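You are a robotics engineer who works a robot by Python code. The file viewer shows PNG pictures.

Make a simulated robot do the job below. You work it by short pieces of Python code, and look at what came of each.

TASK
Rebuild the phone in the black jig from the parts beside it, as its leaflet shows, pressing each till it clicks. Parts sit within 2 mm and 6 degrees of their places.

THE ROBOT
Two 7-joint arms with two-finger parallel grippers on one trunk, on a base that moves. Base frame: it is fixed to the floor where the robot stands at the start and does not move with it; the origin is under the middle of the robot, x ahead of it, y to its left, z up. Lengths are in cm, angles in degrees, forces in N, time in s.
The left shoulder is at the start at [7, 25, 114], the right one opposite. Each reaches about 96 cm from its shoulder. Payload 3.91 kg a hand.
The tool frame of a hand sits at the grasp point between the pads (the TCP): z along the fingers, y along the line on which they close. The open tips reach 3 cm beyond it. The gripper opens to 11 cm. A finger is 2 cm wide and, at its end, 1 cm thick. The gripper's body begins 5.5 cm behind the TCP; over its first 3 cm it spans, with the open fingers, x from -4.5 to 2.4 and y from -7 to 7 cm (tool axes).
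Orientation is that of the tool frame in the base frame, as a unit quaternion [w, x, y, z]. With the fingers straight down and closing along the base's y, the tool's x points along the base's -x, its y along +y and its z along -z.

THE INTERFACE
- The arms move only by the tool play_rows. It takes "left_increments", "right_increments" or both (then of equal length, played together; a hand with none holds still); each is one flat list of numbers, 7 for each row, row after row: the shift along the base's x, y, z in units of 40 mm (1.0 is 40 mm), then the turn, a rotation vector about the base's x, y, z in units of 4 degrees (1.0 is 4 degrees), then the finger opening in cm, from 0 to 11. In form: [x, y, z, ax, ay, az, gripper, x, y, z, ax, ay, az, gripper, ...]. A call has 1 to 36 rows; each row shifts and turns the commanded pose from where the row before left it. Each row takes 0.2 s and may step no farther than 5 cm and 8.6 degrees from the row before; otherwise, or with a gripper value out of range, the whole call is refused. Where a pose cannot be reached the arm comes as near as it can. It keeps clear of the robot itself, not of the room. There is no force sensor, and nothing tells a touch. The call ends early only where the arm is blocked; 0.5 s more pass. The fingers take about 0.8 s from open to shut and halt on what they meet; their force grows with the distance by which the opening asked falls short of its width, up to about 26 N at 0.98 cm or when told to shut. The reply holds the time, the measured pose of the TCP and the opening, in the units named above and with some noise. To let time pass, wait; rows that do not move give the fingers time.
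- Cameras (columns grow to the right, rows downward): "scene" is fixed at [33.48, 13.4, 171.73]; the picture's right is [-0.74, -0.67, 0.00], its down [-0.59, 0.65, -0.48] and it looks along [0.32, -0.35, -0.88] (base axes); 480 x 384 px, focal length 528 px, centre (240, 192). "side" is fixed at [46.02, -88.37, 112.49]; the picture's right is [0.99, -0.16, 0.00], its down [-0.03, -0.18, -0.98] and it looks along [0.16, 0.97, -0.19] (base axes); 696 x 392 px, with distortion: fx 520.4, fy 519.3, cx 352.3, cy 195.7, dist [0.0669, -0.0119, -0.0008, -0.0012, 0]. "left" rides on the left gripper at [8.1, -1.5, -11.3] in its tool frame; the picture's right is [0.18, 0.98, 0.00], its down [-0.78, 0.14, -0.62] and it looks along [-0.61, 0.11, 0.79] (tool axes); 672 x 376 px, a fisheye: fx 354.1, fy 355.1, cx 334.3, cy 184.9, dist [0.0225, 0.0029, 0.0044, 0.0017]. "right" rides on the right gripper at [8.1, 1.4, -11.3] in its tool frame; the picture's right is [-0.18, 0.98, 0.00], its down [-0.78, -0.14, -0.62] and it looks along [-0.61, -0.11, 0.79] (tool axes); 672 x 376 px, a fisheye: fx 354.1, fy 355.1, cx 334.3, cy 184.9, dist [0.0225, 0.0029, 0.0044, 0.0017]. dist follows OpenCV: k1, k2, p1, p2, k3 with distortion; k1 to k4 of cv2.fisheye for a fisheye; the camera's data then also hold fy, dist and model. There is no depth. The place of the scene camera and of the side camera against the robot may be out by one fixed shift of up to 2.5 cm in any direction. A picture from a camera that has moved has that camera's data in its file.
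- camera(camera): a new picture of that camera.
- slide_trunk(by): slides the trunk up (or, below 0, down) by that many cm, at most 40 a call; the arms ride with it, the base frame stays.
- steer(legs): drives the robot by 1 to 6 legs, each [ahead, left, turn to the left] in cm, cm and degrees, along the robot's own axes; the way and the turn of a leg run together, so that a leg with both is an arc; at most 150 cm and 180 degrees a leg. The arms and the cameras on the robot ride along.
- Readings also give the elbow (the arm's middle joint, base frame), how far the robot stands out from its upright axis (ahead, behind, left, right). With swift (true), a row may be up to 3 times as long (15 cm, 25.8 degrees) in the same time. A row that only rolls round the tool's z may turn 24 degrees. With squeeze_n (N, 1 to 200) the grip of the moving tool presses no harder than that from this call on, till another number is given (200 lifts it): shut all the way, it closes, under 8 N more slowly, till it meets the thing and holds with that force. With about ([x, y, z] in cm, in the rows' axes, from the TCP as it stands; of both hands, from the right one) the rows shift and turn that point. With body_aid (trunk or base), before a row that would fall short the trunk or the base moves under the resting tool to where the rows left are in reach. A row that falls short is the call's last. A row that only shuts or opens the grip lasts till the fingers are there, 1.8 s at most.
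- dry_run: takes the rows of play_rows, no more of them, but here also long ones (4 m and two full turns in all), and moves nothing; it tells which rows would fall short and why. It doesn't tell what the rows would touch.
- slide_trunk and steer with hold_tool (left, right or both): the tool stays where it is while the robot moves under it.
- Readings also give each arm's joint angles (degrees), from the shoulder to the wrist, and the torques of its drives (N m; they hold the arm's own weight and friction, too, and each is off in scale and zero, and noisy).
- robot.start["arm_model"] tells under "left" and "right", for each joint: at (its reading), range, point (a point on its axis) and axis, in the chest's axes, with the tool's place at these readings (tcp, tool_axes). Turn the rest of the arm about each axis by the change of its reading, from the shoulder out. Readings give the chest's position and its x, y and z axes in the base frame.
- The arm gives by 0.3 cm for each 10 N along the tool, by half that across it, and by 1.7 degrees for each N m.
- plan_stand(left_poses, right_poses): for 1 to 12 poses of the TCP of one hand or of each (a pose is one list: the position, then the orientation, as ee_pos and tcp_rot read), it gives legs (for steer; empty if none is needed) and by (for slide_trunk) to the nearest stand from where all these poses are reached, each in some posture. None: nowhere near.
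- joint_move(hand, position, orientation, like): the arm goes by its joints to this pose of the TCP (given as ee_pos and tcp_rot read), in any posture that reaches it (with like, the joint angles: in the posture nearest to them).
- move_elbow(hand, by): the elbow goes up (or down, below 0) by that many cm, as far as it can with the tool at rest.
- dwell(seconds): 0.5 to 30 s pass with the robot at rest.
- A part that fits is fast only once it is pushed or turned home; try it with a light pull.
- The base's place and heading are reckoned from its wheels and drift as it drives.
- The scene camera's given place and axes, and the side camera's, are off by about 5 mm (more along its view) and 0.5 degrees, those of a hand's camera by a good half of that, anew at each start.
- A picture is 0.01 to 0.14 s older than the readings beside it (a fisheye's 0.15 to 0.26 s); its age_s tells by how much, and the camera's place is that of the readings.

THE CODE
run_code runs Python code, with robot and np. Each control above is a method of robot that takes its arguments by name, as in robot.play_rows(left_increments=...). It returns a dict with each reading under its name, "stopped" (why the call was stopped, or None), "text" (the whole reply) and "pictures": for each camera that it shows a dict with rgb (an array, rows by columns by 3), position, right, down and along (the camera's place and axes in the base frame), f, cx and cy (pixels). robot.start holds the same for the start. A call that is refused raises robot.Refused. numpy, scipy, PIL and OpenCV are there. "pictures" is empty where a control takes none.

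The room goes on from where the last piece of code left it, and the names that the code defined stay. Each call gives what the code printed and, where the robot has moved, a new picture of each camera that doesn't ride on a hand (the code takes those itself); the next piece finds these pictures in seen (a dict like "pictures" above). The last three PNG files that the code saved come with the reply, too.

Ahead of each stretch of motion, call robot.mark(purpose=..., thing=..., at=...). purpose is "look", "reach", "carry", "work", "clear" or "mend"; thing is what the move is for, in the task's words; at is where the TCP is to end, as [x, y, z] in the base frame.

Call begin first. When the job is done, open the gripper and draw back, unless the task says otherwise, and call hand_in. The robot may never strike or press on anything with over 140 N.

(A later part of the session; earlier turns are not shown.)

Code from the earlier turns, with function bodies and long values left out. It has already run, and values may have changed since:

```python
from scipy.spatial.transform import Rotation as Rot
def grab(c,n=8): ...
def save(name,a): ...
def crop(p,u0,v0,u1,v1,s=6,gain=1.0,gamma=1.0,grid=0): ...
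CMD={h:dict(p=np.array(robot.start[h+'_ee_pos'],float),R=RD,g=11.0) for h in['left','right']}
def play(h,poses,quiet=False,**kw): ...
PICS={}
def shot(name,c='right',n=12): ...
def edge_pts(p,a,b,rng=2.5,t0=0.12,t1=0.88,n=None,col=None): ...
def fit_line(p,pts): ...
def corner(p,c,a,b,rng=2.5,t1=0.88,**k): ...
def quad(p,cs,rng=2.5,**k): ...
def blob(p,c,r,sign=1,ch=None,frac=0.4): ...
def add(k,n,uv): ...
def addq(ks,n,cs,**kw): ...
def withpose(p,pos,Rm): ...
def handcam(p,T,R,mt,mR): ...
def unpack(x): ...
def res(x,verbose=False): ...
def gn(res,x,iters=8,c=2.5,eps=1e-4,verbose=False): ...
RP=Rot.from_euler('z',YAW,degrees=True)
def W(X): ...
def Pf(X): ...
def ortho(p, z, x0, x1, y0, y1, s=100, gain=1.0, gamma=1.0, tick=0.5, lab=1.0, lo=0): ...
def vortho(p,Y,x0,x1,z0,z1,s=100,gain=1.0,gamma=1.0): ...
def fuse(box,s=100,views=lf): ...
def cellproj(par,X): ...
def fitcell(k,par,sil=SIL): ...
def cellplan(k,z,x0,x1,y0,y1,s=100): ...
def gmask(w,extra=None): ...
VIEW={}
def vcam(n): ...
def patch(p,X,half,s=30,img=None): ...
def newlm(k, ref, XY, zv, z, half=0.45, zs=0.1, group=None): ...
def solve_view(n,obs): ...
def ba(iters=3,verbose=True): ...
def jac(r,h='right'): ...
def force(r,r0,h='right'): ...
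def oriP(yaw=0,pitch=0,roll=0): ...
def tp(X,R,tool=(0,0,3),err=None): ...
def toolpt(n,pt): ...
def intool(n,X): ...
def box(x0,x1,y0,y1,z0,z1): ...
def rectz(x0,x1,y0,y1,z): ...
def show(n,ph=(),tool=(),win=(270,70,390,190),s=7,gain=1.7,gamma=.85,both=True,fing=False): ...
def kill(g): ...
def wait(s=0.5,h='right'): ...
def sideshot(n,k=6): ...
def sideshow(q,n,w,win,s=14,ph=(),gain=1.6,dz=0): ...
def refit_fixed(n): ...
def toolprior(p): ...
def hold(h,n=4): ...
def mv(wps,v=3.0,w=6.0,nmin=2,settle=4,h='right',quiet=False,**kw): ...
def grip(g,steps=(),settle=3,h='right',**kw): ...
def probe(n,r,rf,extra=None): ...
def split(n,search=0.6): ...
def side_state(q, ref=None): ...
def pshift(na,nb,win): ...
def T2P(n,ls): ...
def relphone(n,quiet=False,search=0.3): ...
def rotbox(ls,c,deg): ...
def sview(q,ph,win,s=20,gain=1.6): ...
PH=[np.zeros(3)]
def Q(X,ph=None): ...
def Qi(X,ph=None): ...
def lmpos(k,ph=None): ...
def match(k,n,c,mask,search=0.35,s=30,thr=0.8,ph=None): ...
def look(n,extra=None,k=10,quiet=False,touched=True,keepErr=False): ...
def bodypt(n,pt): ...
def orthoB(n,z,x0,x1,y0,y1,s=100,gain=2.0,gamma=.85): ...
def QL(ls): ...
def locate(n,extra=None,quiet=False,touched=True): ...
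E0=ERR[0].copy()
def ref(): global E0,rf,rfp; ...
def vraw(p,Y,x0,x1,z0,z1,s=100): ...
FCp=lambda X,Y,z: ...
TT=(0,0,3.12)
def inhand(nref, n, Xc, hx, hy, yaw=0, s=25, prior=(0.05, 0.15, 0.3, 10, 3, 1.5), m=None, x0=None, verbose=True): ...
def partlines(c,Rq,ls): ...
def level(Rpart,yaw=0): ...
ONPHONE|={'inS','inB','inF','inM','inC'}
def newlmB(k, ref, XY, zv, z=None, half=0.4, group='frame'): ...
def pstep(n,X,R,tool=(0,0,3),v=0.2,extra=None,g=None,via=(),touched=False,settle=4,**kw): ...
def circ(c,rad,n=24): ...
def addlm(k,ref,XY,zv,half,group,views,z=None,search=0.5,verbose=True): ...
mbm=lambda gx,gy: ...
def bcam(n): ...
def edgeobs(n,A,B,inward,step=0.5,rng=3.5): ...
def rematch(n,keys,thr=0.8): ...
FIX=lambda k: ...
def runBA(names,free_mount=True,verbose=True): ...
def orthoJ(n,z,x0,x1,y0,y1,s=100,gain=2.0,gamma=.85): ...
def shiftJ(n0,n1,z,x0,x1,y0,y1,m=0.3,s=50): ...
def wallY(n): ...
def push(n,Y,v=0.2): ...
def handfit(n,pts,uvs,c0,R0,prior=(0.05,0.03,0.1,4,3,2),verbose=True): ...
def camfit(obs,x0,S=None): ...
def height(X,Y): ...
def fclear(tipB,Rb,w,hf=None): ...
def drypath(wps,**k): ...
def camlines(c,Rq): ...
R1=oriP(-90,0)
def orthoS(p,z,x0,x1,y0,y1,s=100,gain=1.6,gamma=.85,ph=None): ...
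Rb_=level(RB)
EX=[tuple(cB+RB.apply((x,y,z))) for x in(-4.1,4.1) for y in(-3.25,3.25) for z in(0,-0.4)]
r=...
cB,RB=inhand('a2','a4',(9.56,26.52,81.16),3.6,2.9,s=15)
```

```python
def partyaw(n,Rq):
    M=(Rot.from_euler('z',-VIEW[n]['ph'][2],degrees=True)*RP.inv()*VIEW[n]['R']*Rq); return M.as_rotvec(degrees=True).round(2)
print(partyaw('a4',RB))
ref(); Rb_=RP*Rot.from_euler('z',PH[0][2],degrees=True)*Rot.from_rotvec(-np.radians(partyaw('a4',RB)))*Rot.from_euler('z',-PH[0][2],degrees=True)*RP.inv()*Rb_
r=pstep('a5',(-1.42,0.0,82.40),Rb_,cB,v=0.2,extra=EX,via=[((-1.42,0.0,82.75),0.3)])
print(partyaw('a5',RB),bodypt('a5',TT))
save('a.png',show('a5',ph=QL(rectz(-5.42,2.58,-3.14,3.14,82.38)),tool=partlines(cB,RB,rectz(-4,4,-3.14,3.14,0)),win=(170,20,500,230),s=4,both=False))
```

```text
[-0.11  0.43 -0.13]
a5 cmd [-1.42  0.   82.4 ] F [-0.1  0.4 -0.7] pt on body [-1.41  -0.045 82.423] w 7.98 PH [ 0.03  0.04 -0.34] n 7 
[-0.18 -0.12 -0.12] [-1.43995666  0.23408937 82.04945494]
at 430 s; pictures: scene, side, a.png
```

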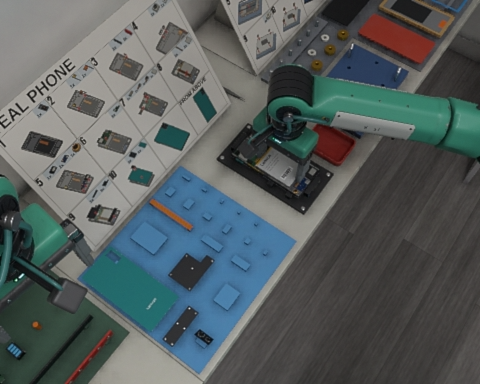

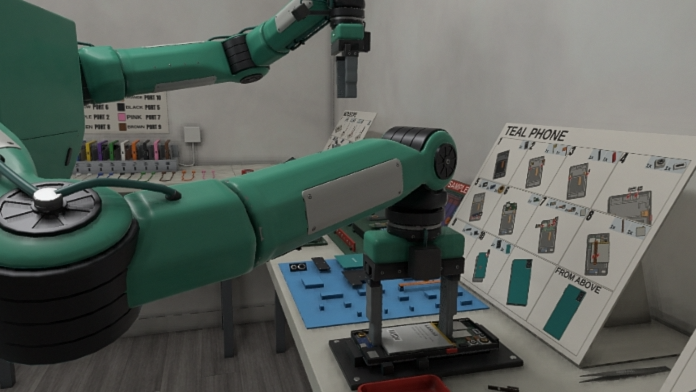

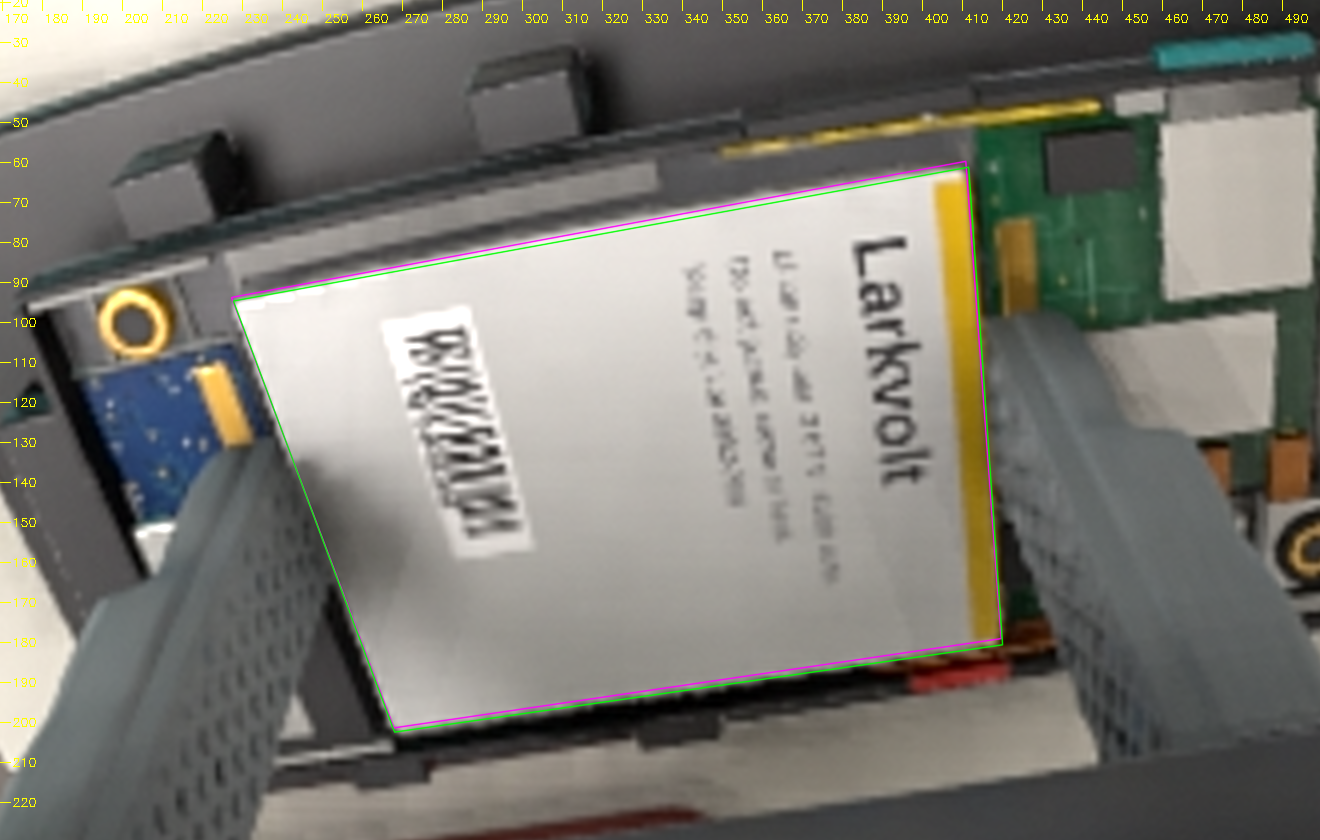

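```python
r=pstep('a6',(-1.425,0.07,82.28),Rb_,cB,v=0.1,extra=EX)
print(partyaw('a6',RB),bodypt('a6',TT))
sd=sideshot('sd13',12); save('a.png',crop(sd,345,310,480,370,10,1.5,.85,grid=10))
```

```text
a6 cmd [-1.42  0.07 82.28] F [ 2.   0.7 -0.6] pt on body [-1.455  0.016 82.288] w 7.98 PH [ 0.03  0.04 -0.33] n 7 
[-0.23 -0.21 -0.15] [-1.48453844  0.29509829 81.91470601]
at 432 s; pictures: scene, side, a.png
```

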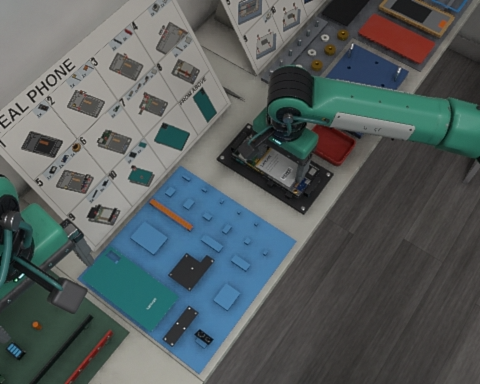

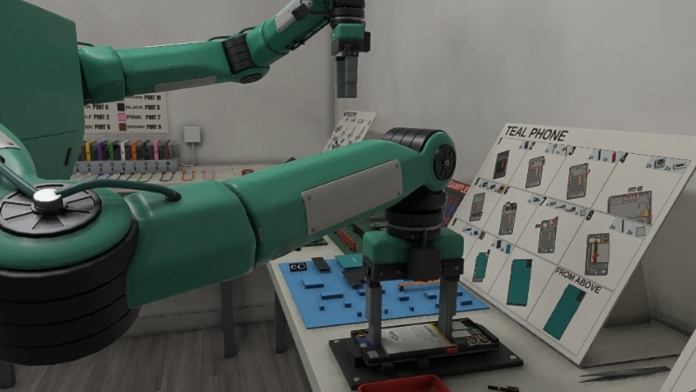

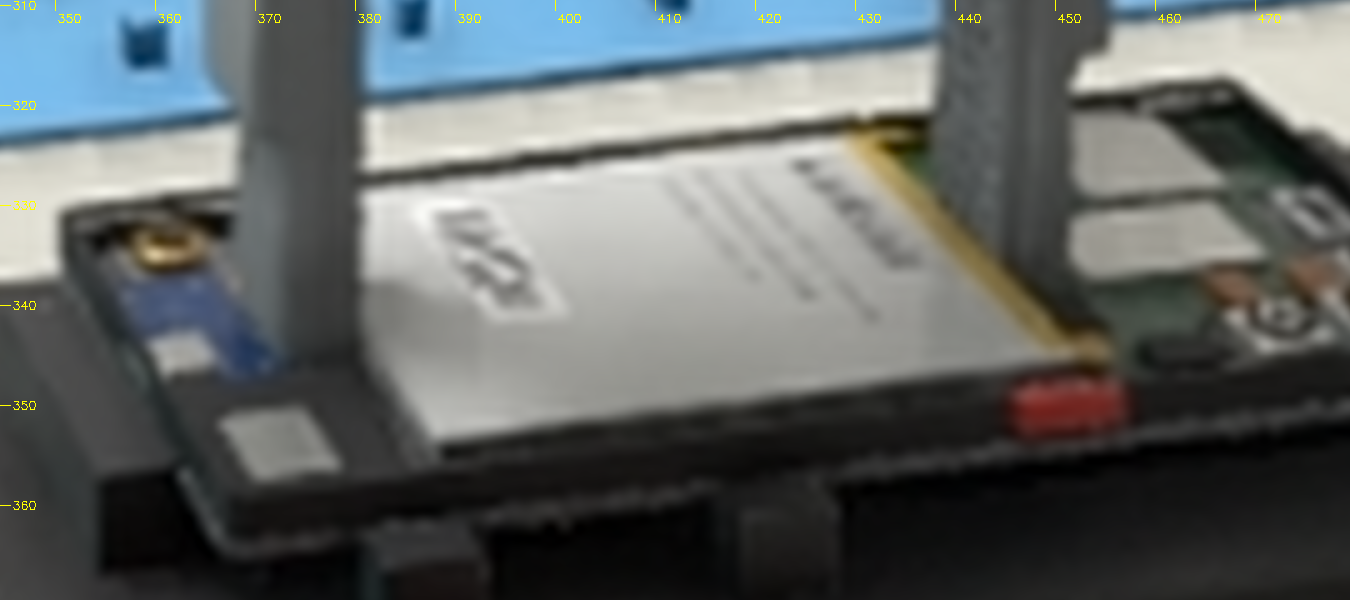

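```python
p=tp(Q((-1.38,0.06,82.31)),Rb_,cB,err=E0)
up=[(p+[0,0,z],Rb_,8.4) for z in(0.15,0.45,0.8,0.9,0.9,0.9,0.9,0.9)]
r=play('right',[(p,Rb_,0)]*3+[(p,Rb_,g) for g in(8.35,8.4,8.4,8.4)]+up,True)
EXb=[(x,y,z) for x in(-3.4,2.9) for y in(-4.1,4.1) for z in(3.6,4.0)]
look('a7',extra=EXb,keepErr=True); print(bodypt('a7',TT))
save('a.png',orthoB('a7',82.19,-6.6,4,-4.2,4.2,110,1.3))
sd=sideshot('sd14',16); save('b.png',orthoS(sd,82.19,-6.6,4,-4.2,4.2,110,1.4))
```

```text
a7 fixed 2 phone 4 rms 0.48 bad ['u8'] sd [0.026 0.023 0.029] err [0.051 0.134 0.538] rot [-0.14  0.16 -0.07] PH [ 0.01  0.02 -0.03]
[-1.343681    0.28118466 82.85306325]
at 435 s; pictures: scene, side, a.png, b.png
```

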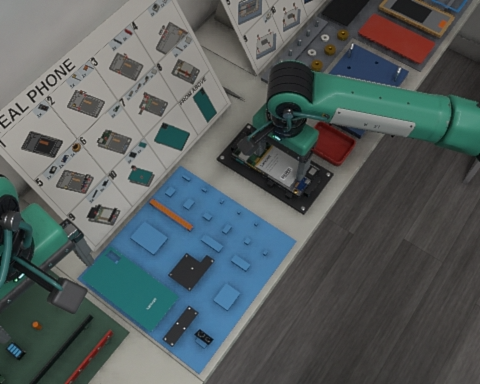

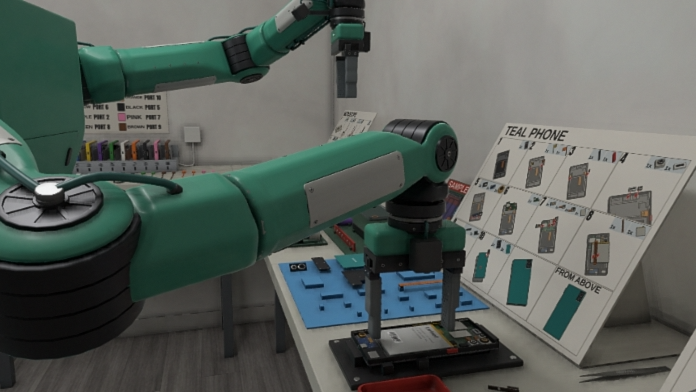

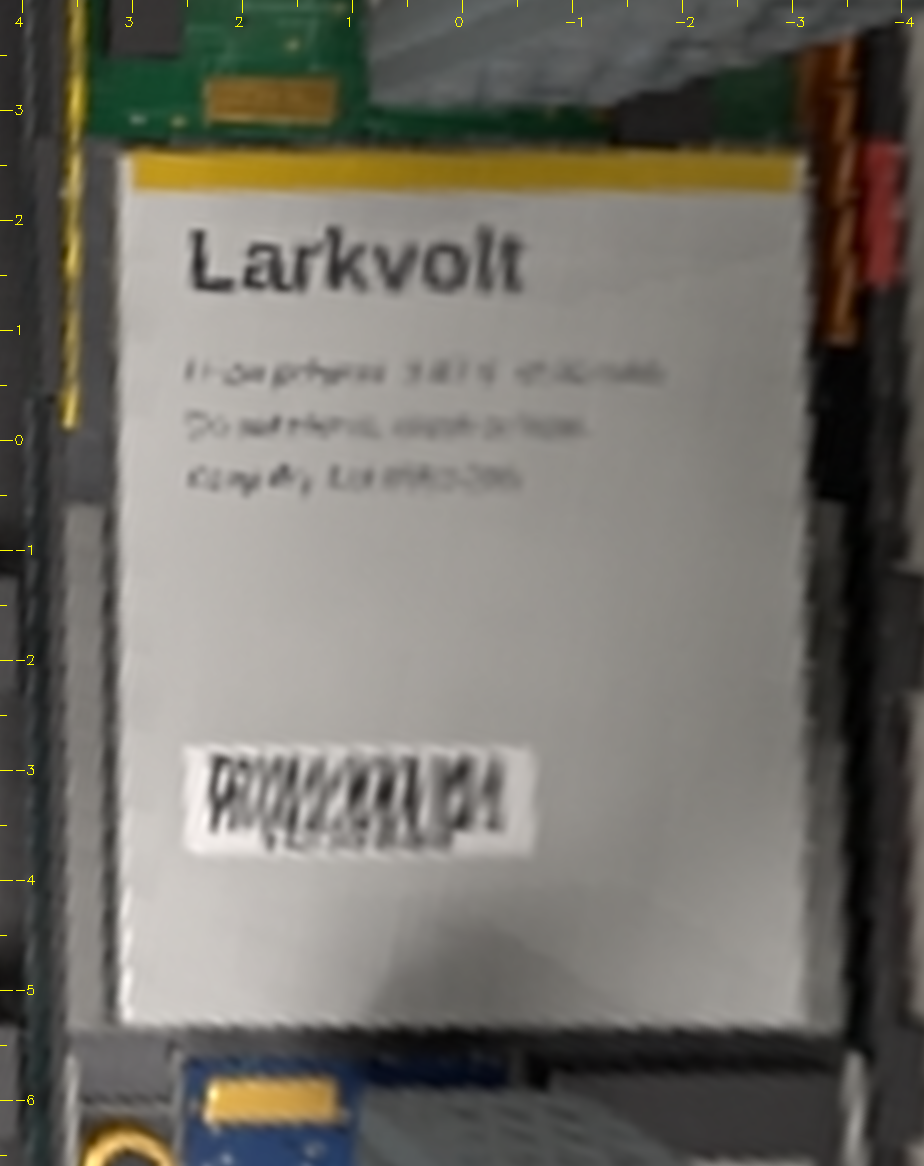

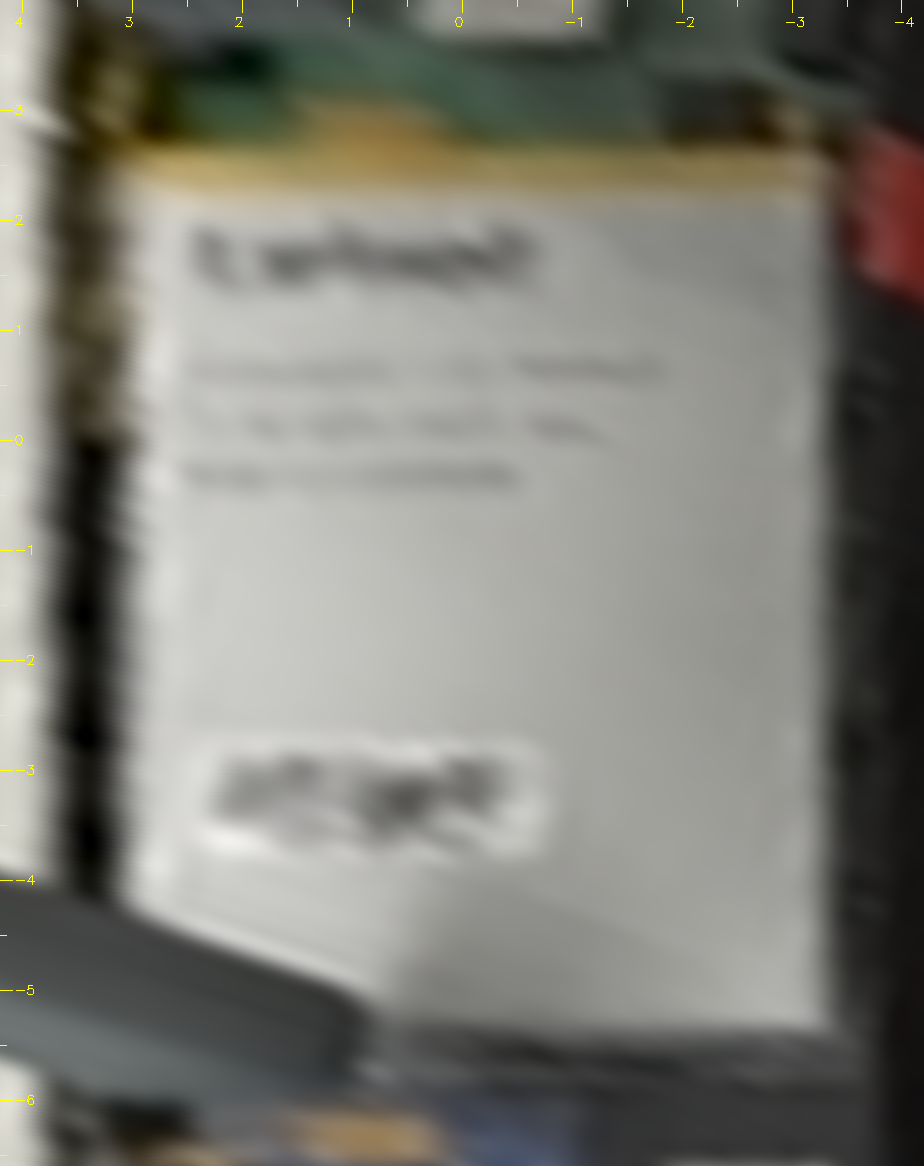

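```python
Rp=oriP(-90.2,0); E0=(VIEW['a7']['err']+VIEW['a5']['err'])/2
robot.mark(purpose='work',thing='battery',at=tp(Q((-1.2,0,82.02)),Rp,TT,err=E0).round(1).tolist())
p=tp(Q((-1.2,-0.1,82.65)),Rp,TT,err=E0); p0=CMD['right']['p']
r=play('right',[(p0+(p-p0)*t,Rp,g) for t,g in((.2,5.5),(.5,3.0),(.8,3.0),(1,3.0),(1,3.0))],True,squeeze_n=200)
rf=r
r=pstep('a8',(-1.2,-0.1,81.4),Rp,TT,v=0.15)
save('a.png',np.hstack([orthoB(n,82.02,-6.6,4,-4.2,4.2,100,1.3) for n in('a7','a8')]))
```

```text
a8 cmd [-1.2 -0.1 81.4] F [-1.6 -1.2 13.4] pt on body [-1.259 -0.088 82.   ] w 2.93 PH [0.01 0.02 0.04] n 9
at 439 s; pictures: scene, side, a.png
```

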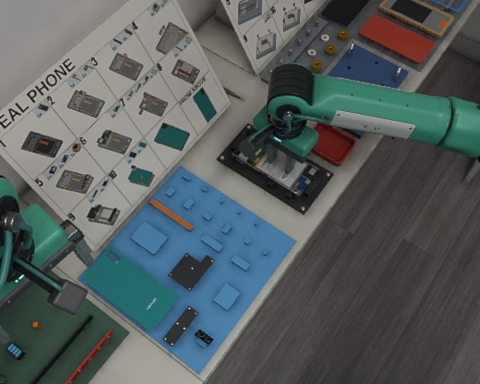

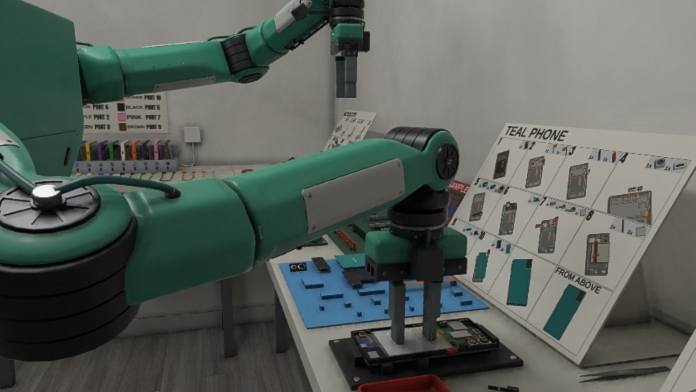

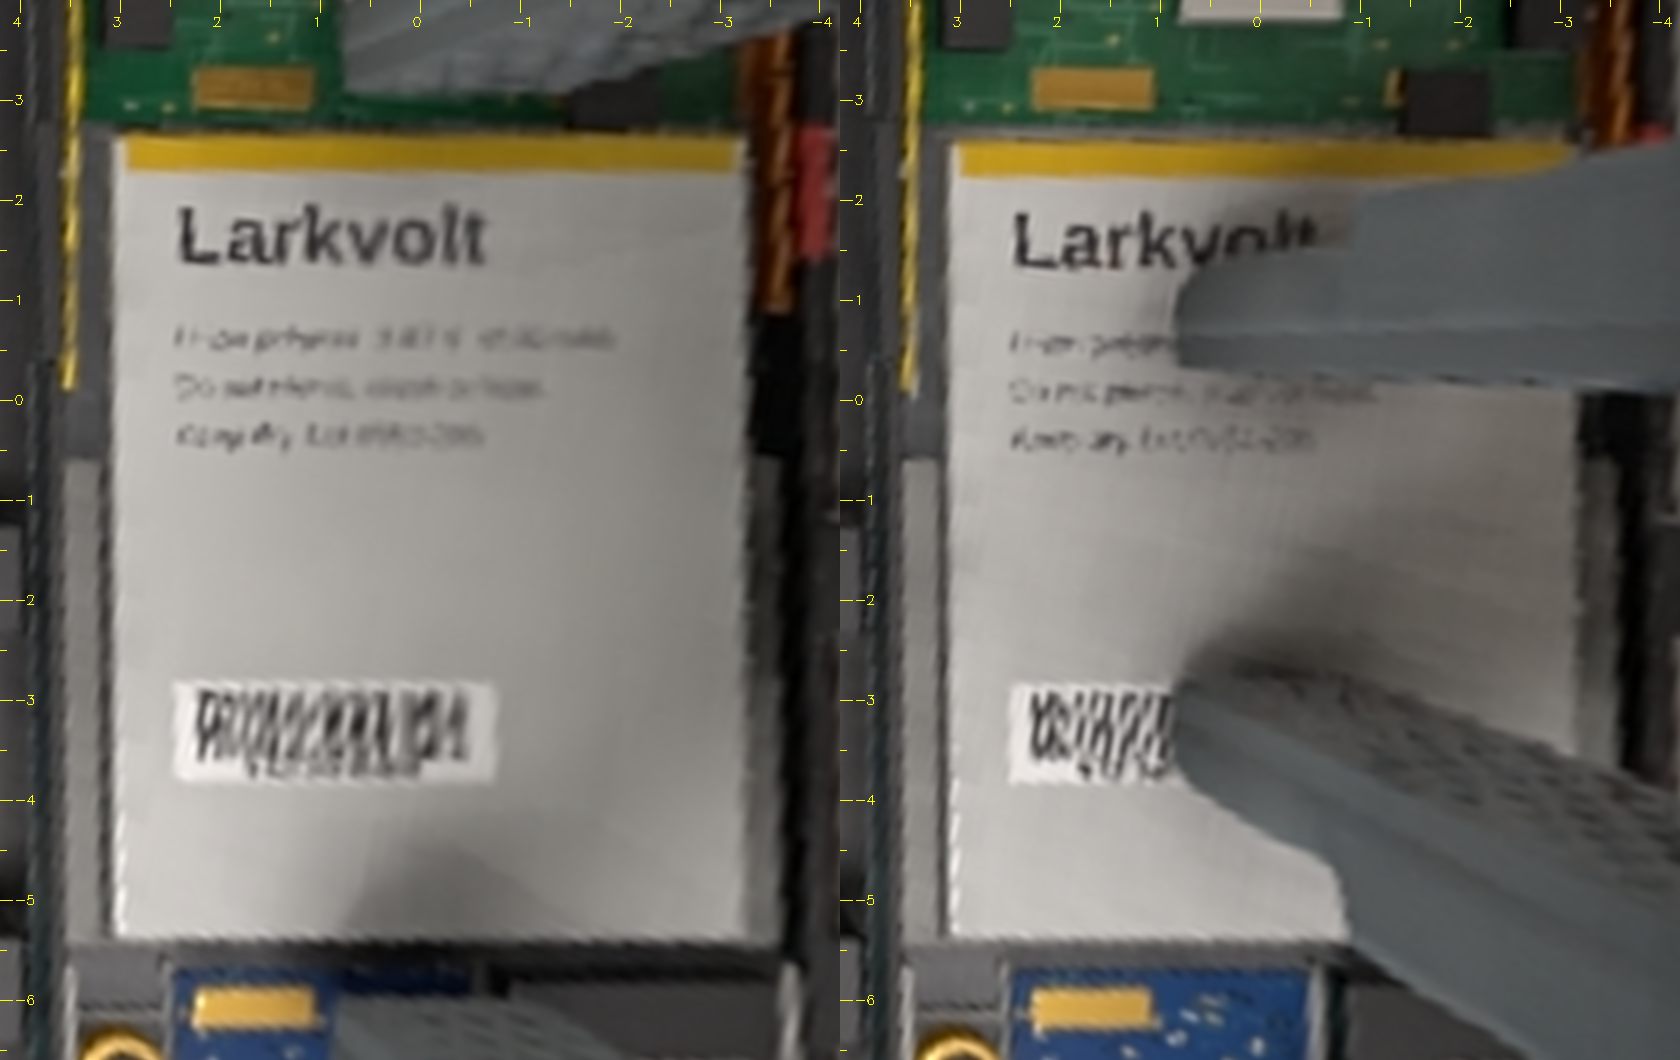

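```python
robot.mark(purpose='clear',thing='battery',at=tp(Q((-0.6,1.2,83.8)),Rp,TT,err=E0).round(1).tolist())
r=mv([(tp(Q((-1.2,-0.1,82.5)),Rp,TT,err=E0),Rp,None,0.6),(tp(Q((-0.6,1.2,83.8)),Rp,TT,err=E0),Rp,2.6,0.9)],quiet=True,settle=4)
look('a9',extra=[(x,y,z) for x in(-4.3,2.0) for y in(-4.7,3.3) for z in(4.8,4.9)])
sd=sideshot('sd15',16)
save('a.png',np.hstack([orthoB('a9',82.02,-6.6,4,-4.2,4.2,100,1.3),orthoS(sd,82.02,-6.6,4,-4.2,4.2,100,1.4)]))
```

```text
a9 fixed 5 phone 6 rms 0.52 bad ['u8'] sd [0.018 0.016 0.019] err [0.045 0.154 0.444] rot [ 0.06  0.18 -0.38] PH [0.03 0.01 0.16]
at 441 s; pictures: scene, side, a.png
```

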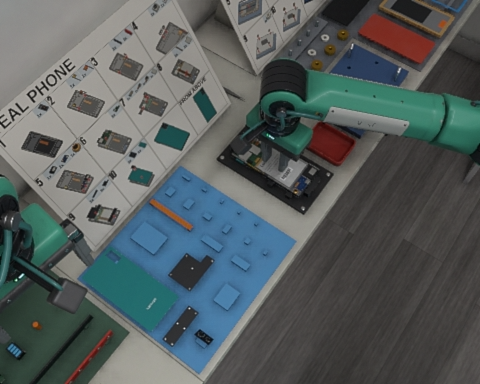

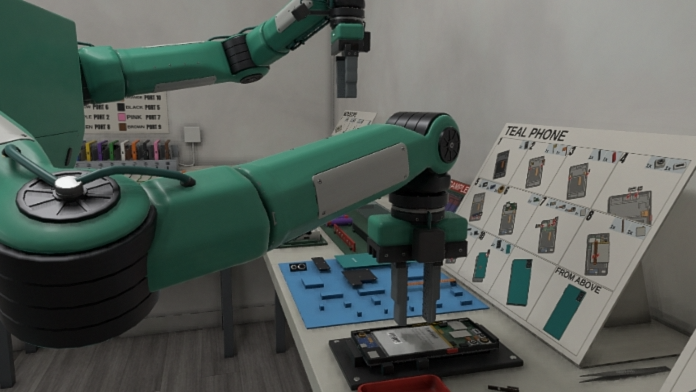

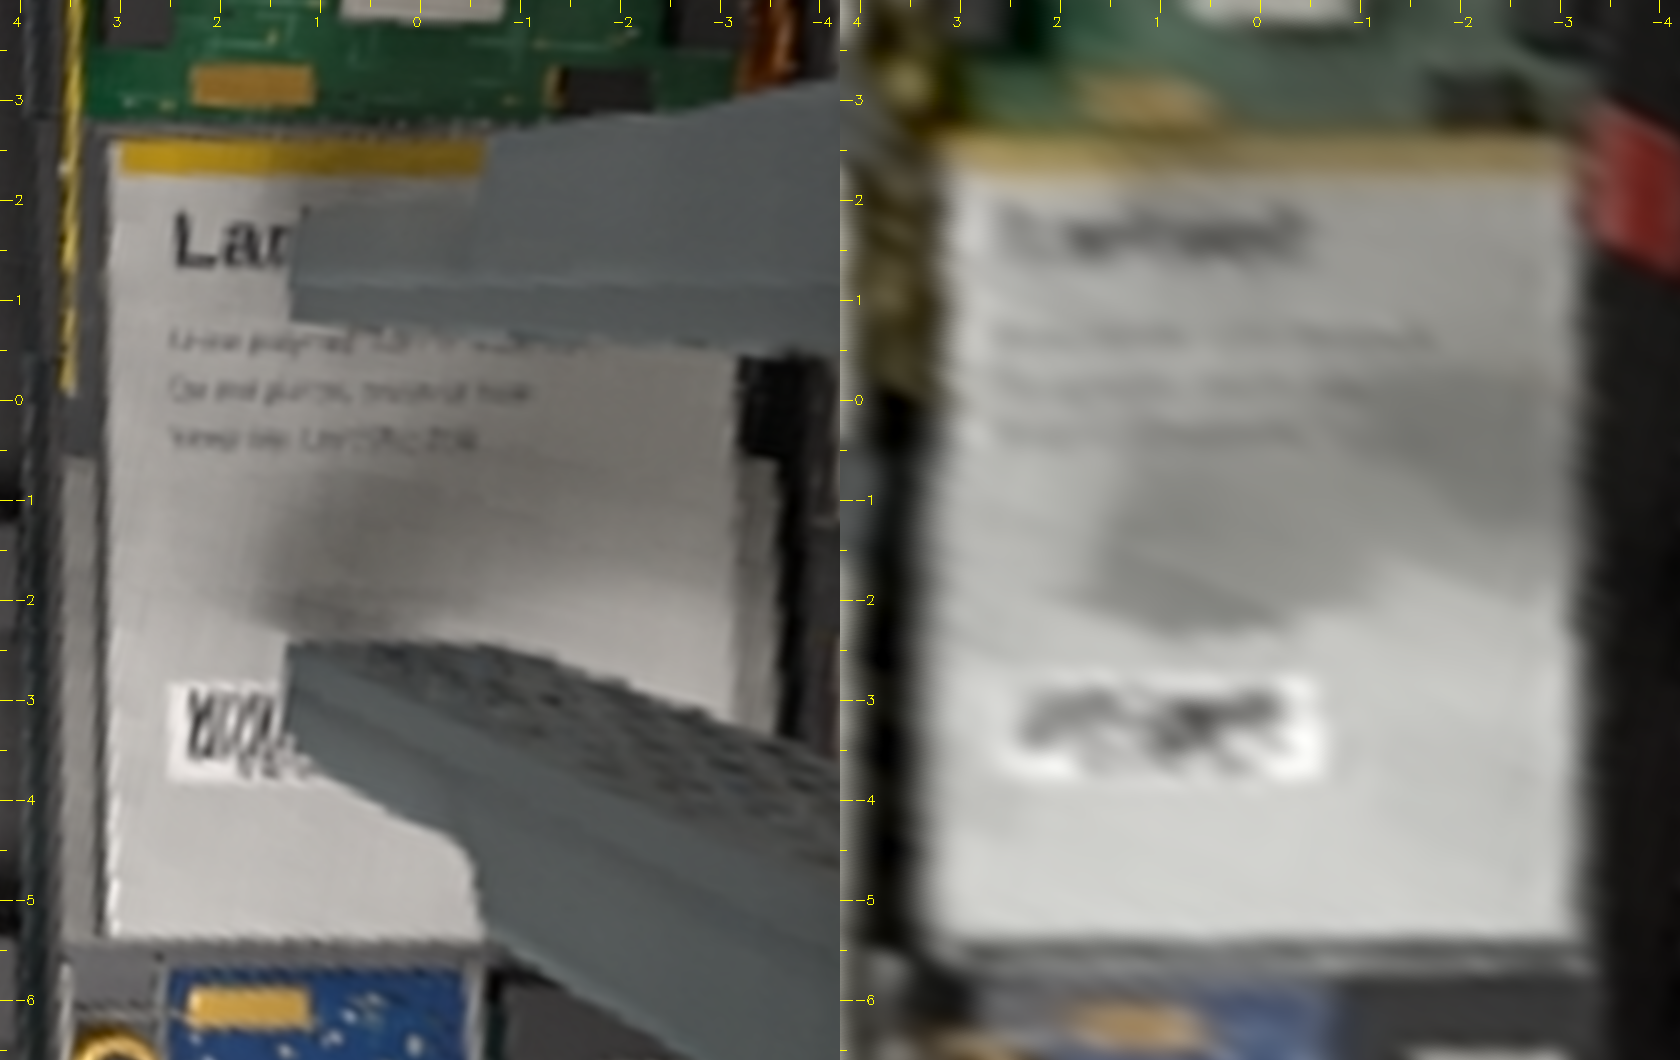

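```python
ONPHONE=set(ONPHONE)|{'inBat'}
for k,XY in dict(ba=(-3.82,2.52),bb=(-2.85,2.52),bc=(1.45,2.35),bd=(2.4,3.0),be=(-5.38,3.1)).items(): newlmB(k+'B','a9',XY,82.02,half=0.3,group='inBat')
R1=oriP(0,0)
robot.mark(purpose='reach',thing='long flex',at=tp((9.63,20.53,80.85),R1,TT).round(1).tolist())
wps=[(tp((8.0,17.5,84.2),oriP(-14),TT),oriP(-14),2.2),(tp((9.63,20.53,82.0),R1,TT),R1,2.0,1.8)]
drypath(wps,v=3.5,w=7.5)
r=mv(wps,v=3.5,w=7.5,quiet=True,settle=4)
look('l1'); print(toolpt('l1',TT))
save('a.png',ortho(vcam('l1'),81.05,3.5,15.5,18,23,100,1.6,.85))
save('b.png',crop(vcam('l1'),200,0,470,220,4,1.6,.85,grid=10))
```

```text
16 every row is in reach
l1 fixed 5 phone 2 rms 0.35 bad [] sd [0.016 0.013 0.032] err [0.057 0.253 0.343] rot [ 0.02 -0.04 -0.13] PH [0.03 0.01 0.16]
[ 9.64373884 20.63055542 81.89891009]
at 445 s; pictures: scene, side, a.png, b.png
```

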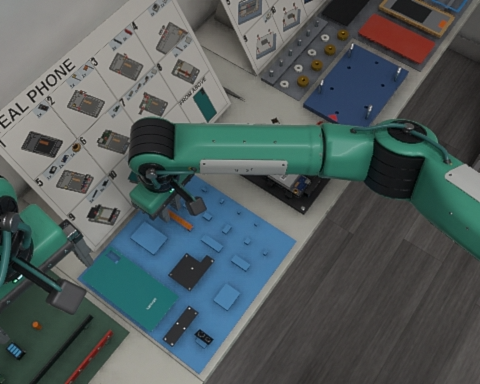

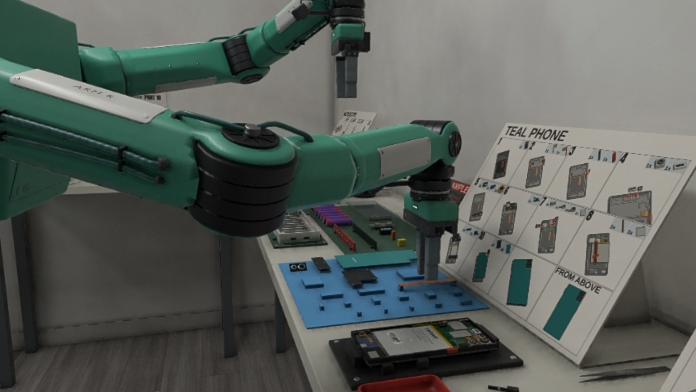

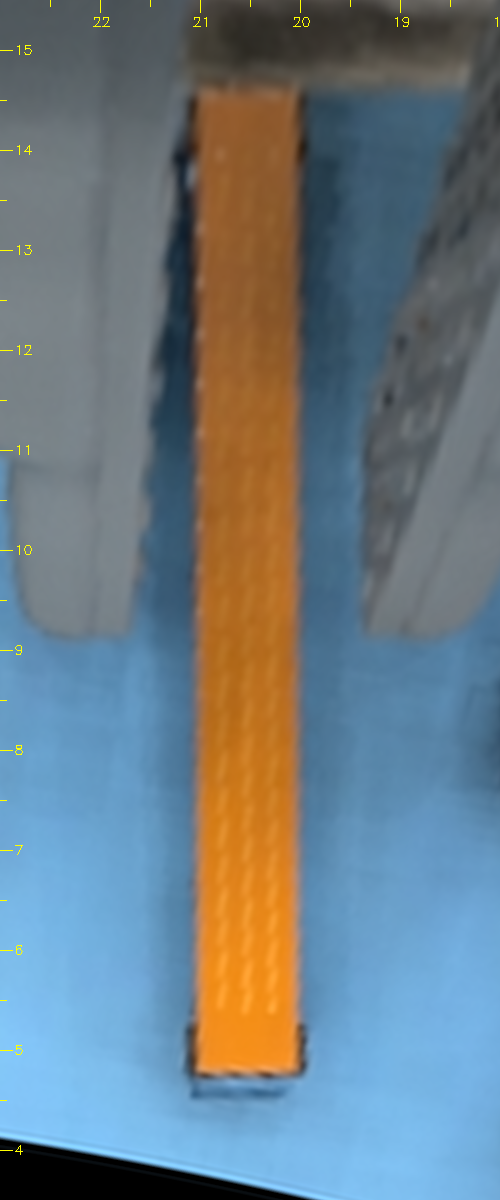

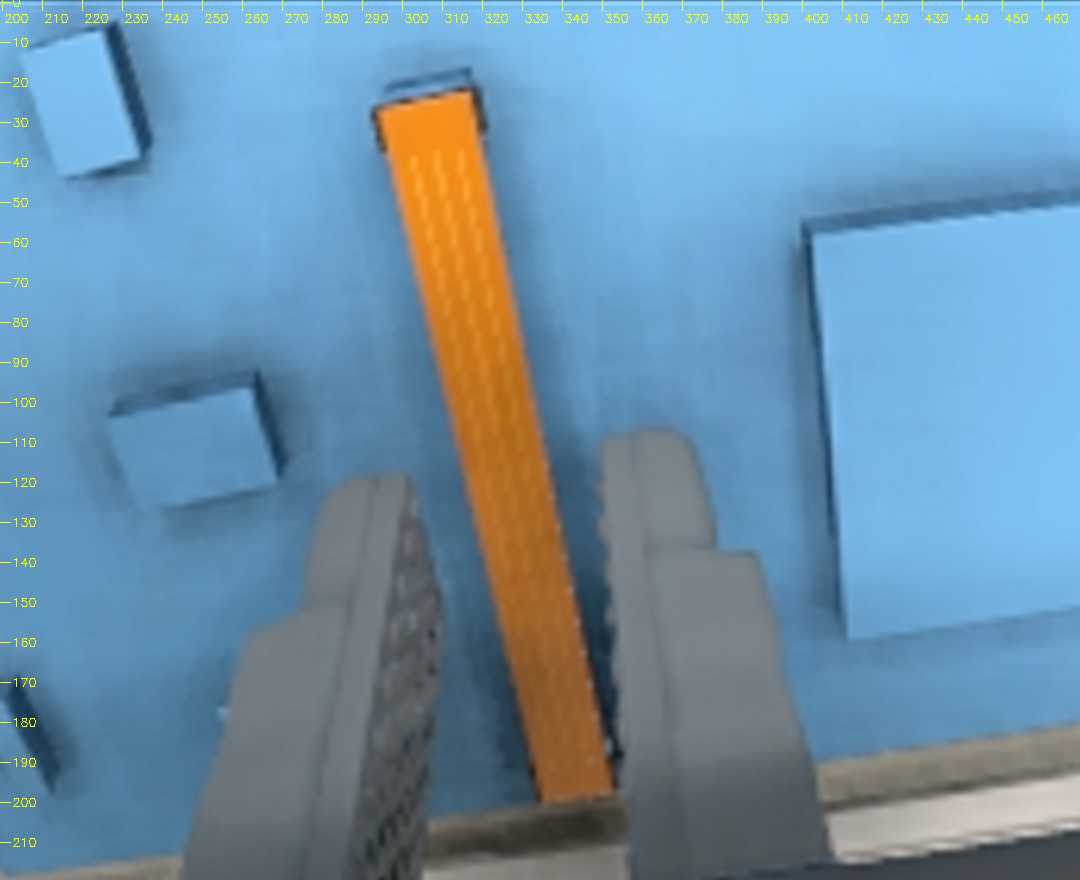

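```python
r=mv([(tp((9.65,20.53,80.84),R1,TT),R1,1.5)],v=0.5,quiet=True,settle=4)
look('l2'); print(toolpt('l2',TT), r['right_width'])
save('a.png',np.hstack([ortho(vcam(n),81.05,3.5,15.5,19,22,100,1.6,.85) for n in ('l1','l2','a1','a2')]))
```

```text
l2 fixed 4 phone 0 rms 0.34 bad [] sd [0.015 0.014 0.04 ] err [0.019 0.309 0.329] rot [-0.05  0.16 -0.16] PH [0.03 0.01 0.16]
[ 9.60282451 20.58427481 80.82567522] 1.52
at 447 s; pictures: scene, side, a.png
```

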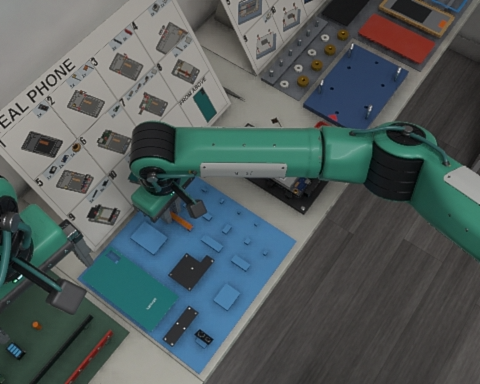

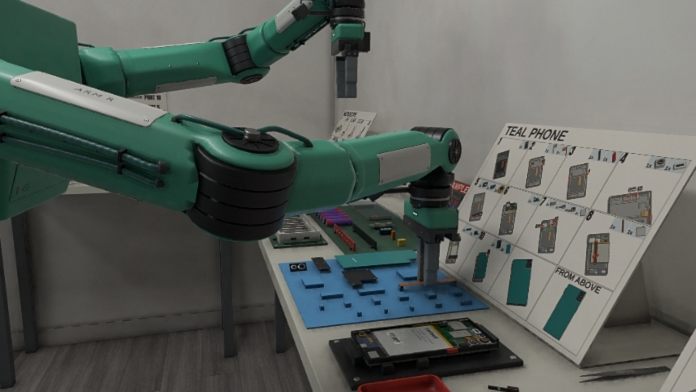

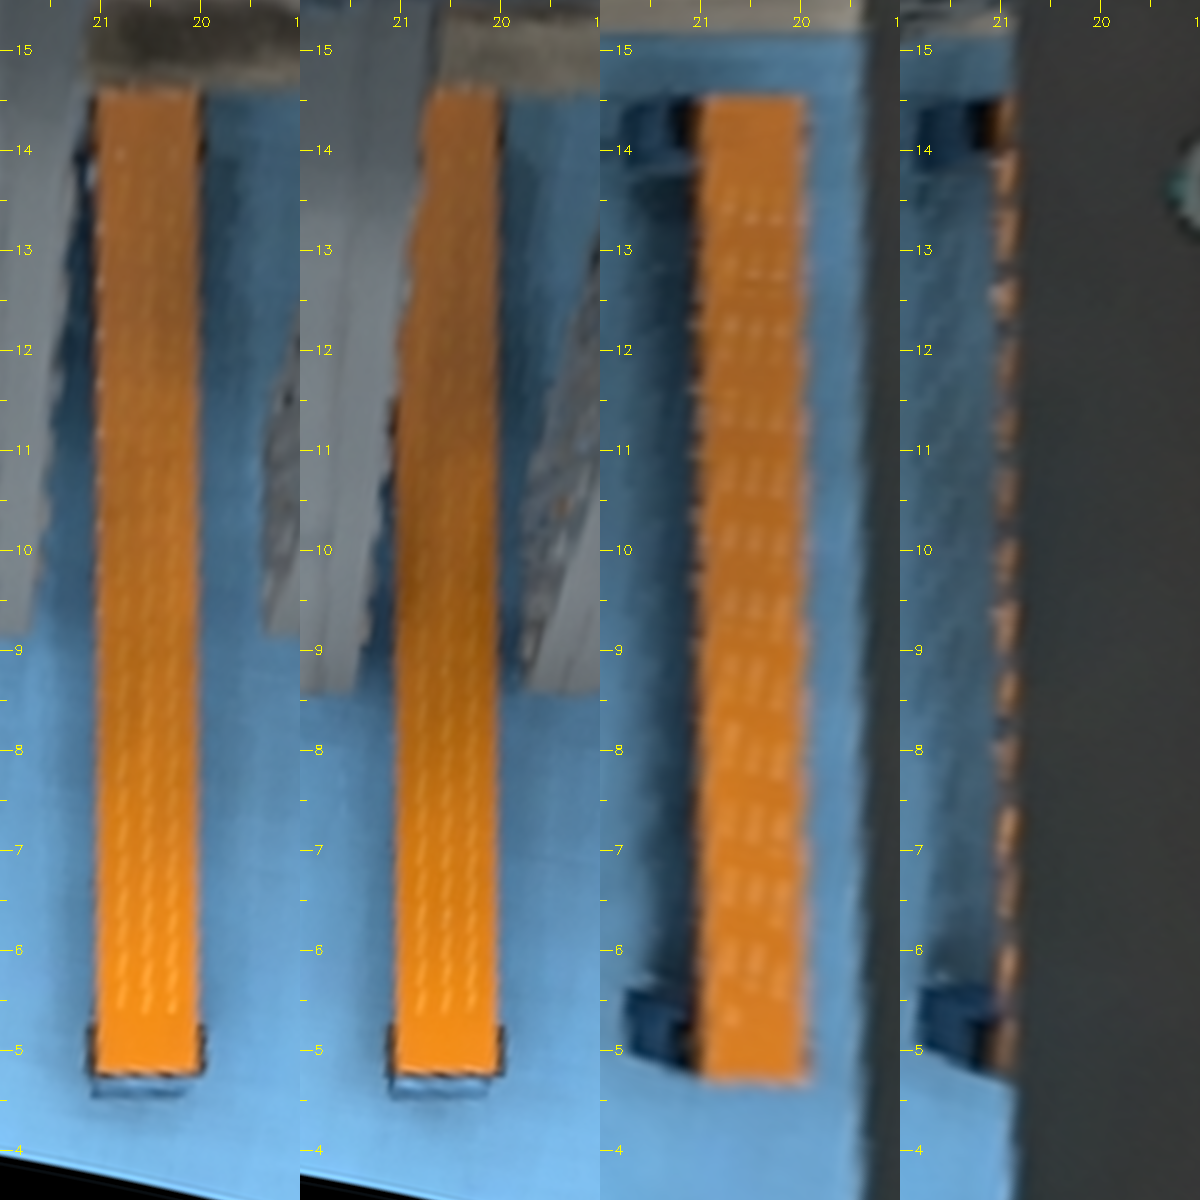

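```python
r=grip(0,settle=2,squeeze_n=3.5,quiet=True); print(r['right_width'])
kill('longflex'); shot('l3a',n=6)
robot.mark(purpose='carry',thing='long flex',at=tp(Q((-1.5,1.6,82.08)),R1,TT).round(1).tolist())
r=mv([(tp((9.4,20.2,82.3),R1,TT),R1)],v=0.8,quiet=True,settle=3); print(r['right_width'])
EX=[(x,y,z) for x in(-5,5) for y in(-0.7,0.7) for z in(2.7,3.2)]
look('l3',extra=EX)
cL=intool('l2',(9.67,20.53,81.05)); RL=VIEW['l2']['R'].inv()*RP; print(cL)
tl=partlines(cL,RL,rectz(-4.91,4.93,-.515,.515,0))
save('a.png',np.hstack([crop(PICS['l2']['rgb'],275,10,375,220,5,1.6,.85,grid=10),crop(PICS['l3a']['rgb'],275,10,375,220,5,1.6,.85,grid=10),show('l3',tool=tl,win=(275,10,375,220),s=5,both=False)]))
sd=sideshot('sd16',12); save('b.png',crop(sd,385,255,465,300,16,1.5,.85,grid=5))
```

```text
0.0
0.0
l3 fixed 3 phone 3 rms 0.32 bad [] sd [0.04  0.061 0.055] err [-0.051  0.248  0.377] rot [ 0.27 -0.   -0.08] PH [ 0.02 -0.01  0.12]
[-0.06668544 -0.05422216  2.89551633]
at 451 s; pictures: scene, side, a.png, b.png
```

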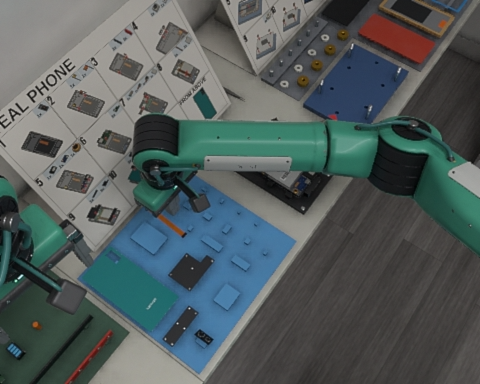

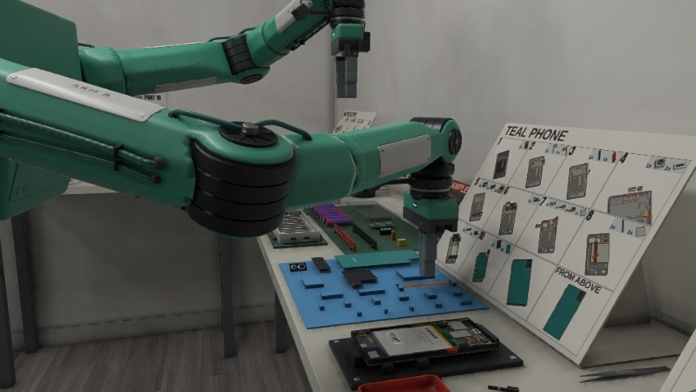

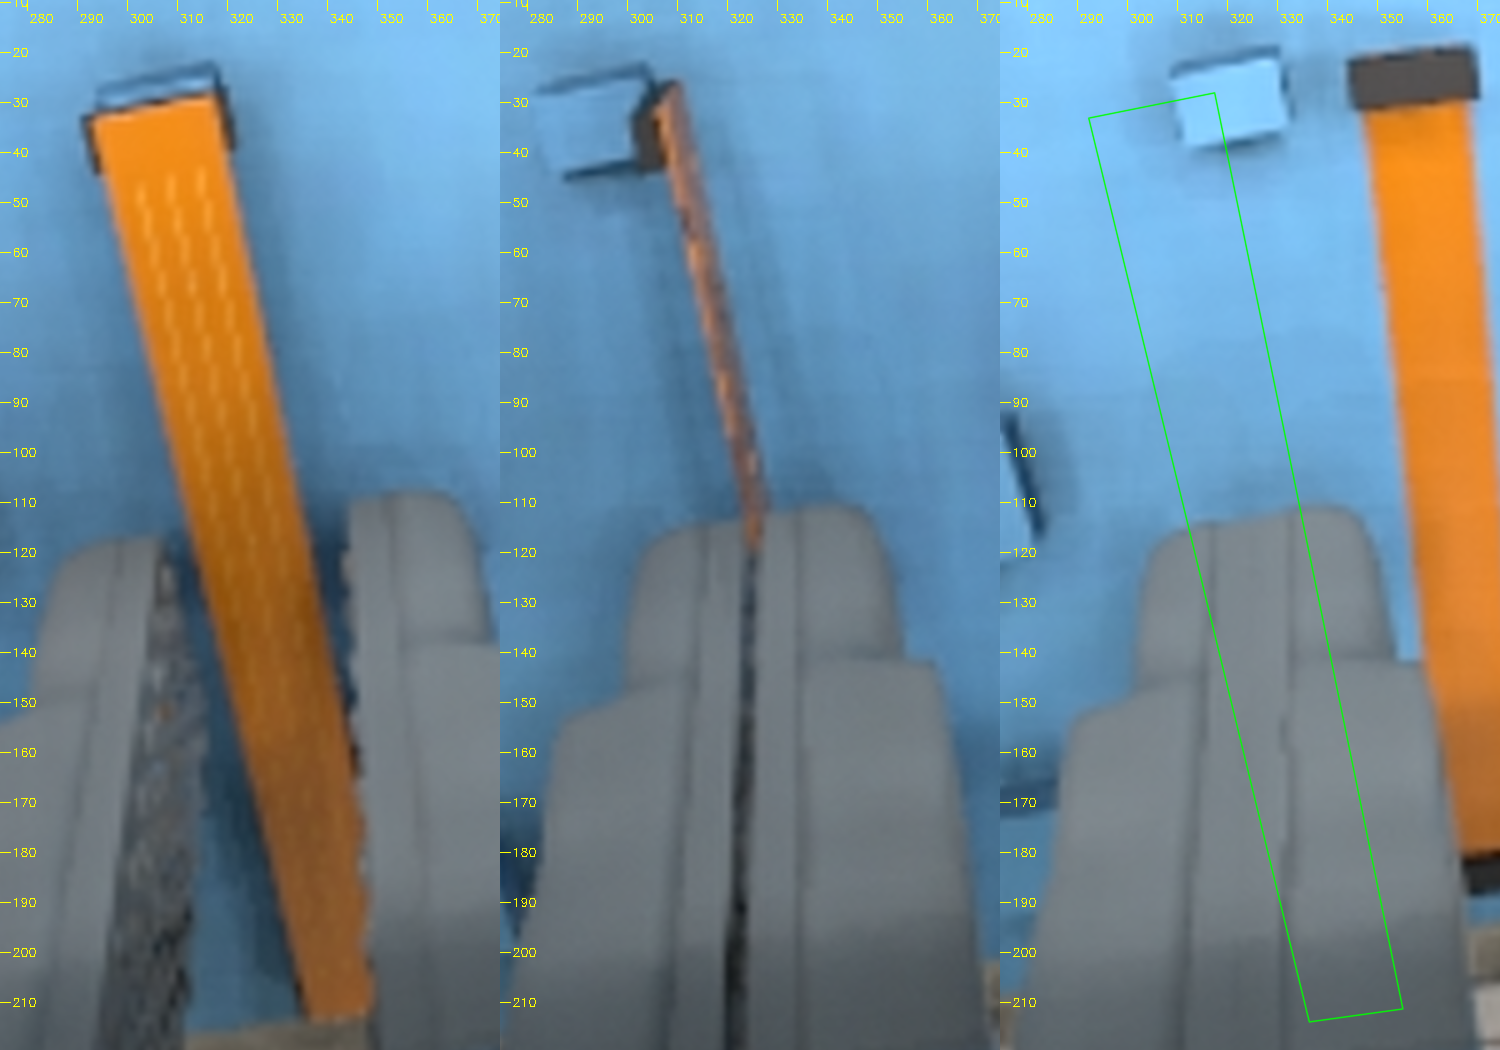

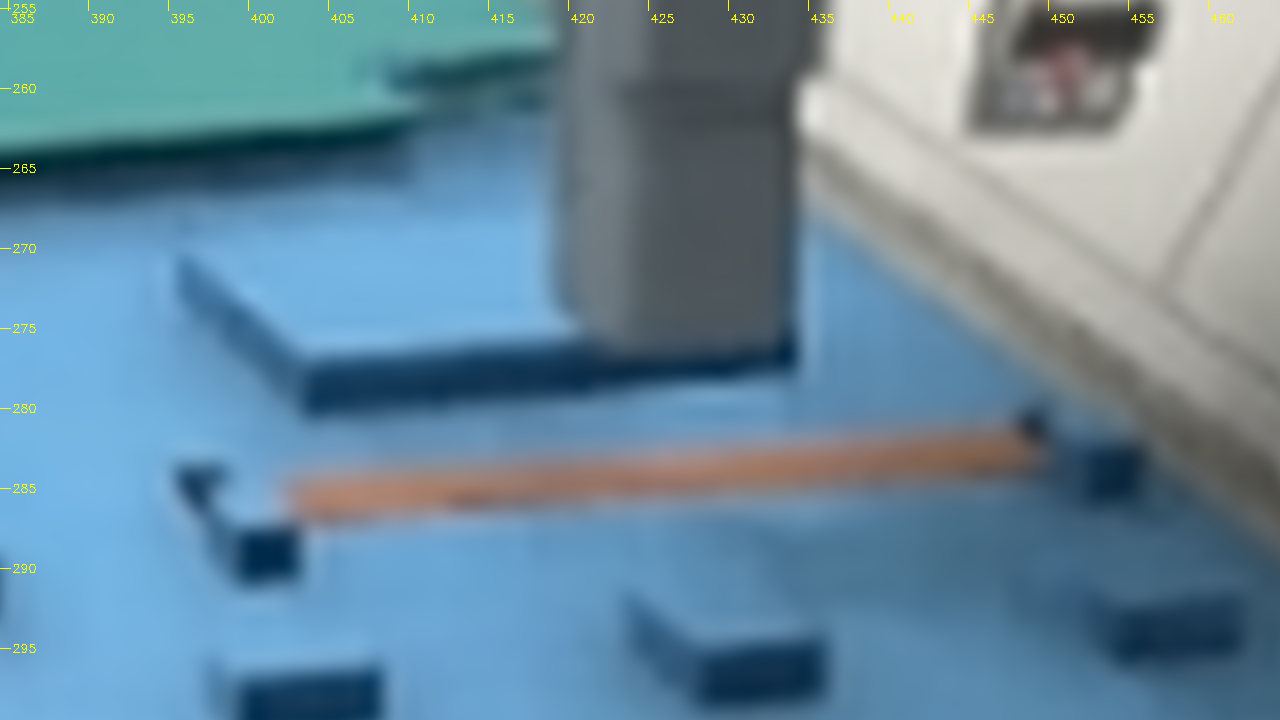

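```python
save('a.png',np.hstack([ortho(vcam('l3'),80.2,3,18,18.5,30,70,1.6,.85),ortho(vcam('l3'),80.8,3,18,18.5,30,70,1.6,.85)]))
ps=grab('scene',12); cs0=dict(vcam('scene0')); cs0['rgb']=ps['rgb']
save('b.png',ortho(cs0,80.8,-15,19,4,42,30,1.5,.85,tick=1,lab=2))
save('c.png',crop(vcam('l3'),0,0,672,376,2,1.5,.85))
```

```text
at 451 s; pictures: a.png, b.png, c.png
```

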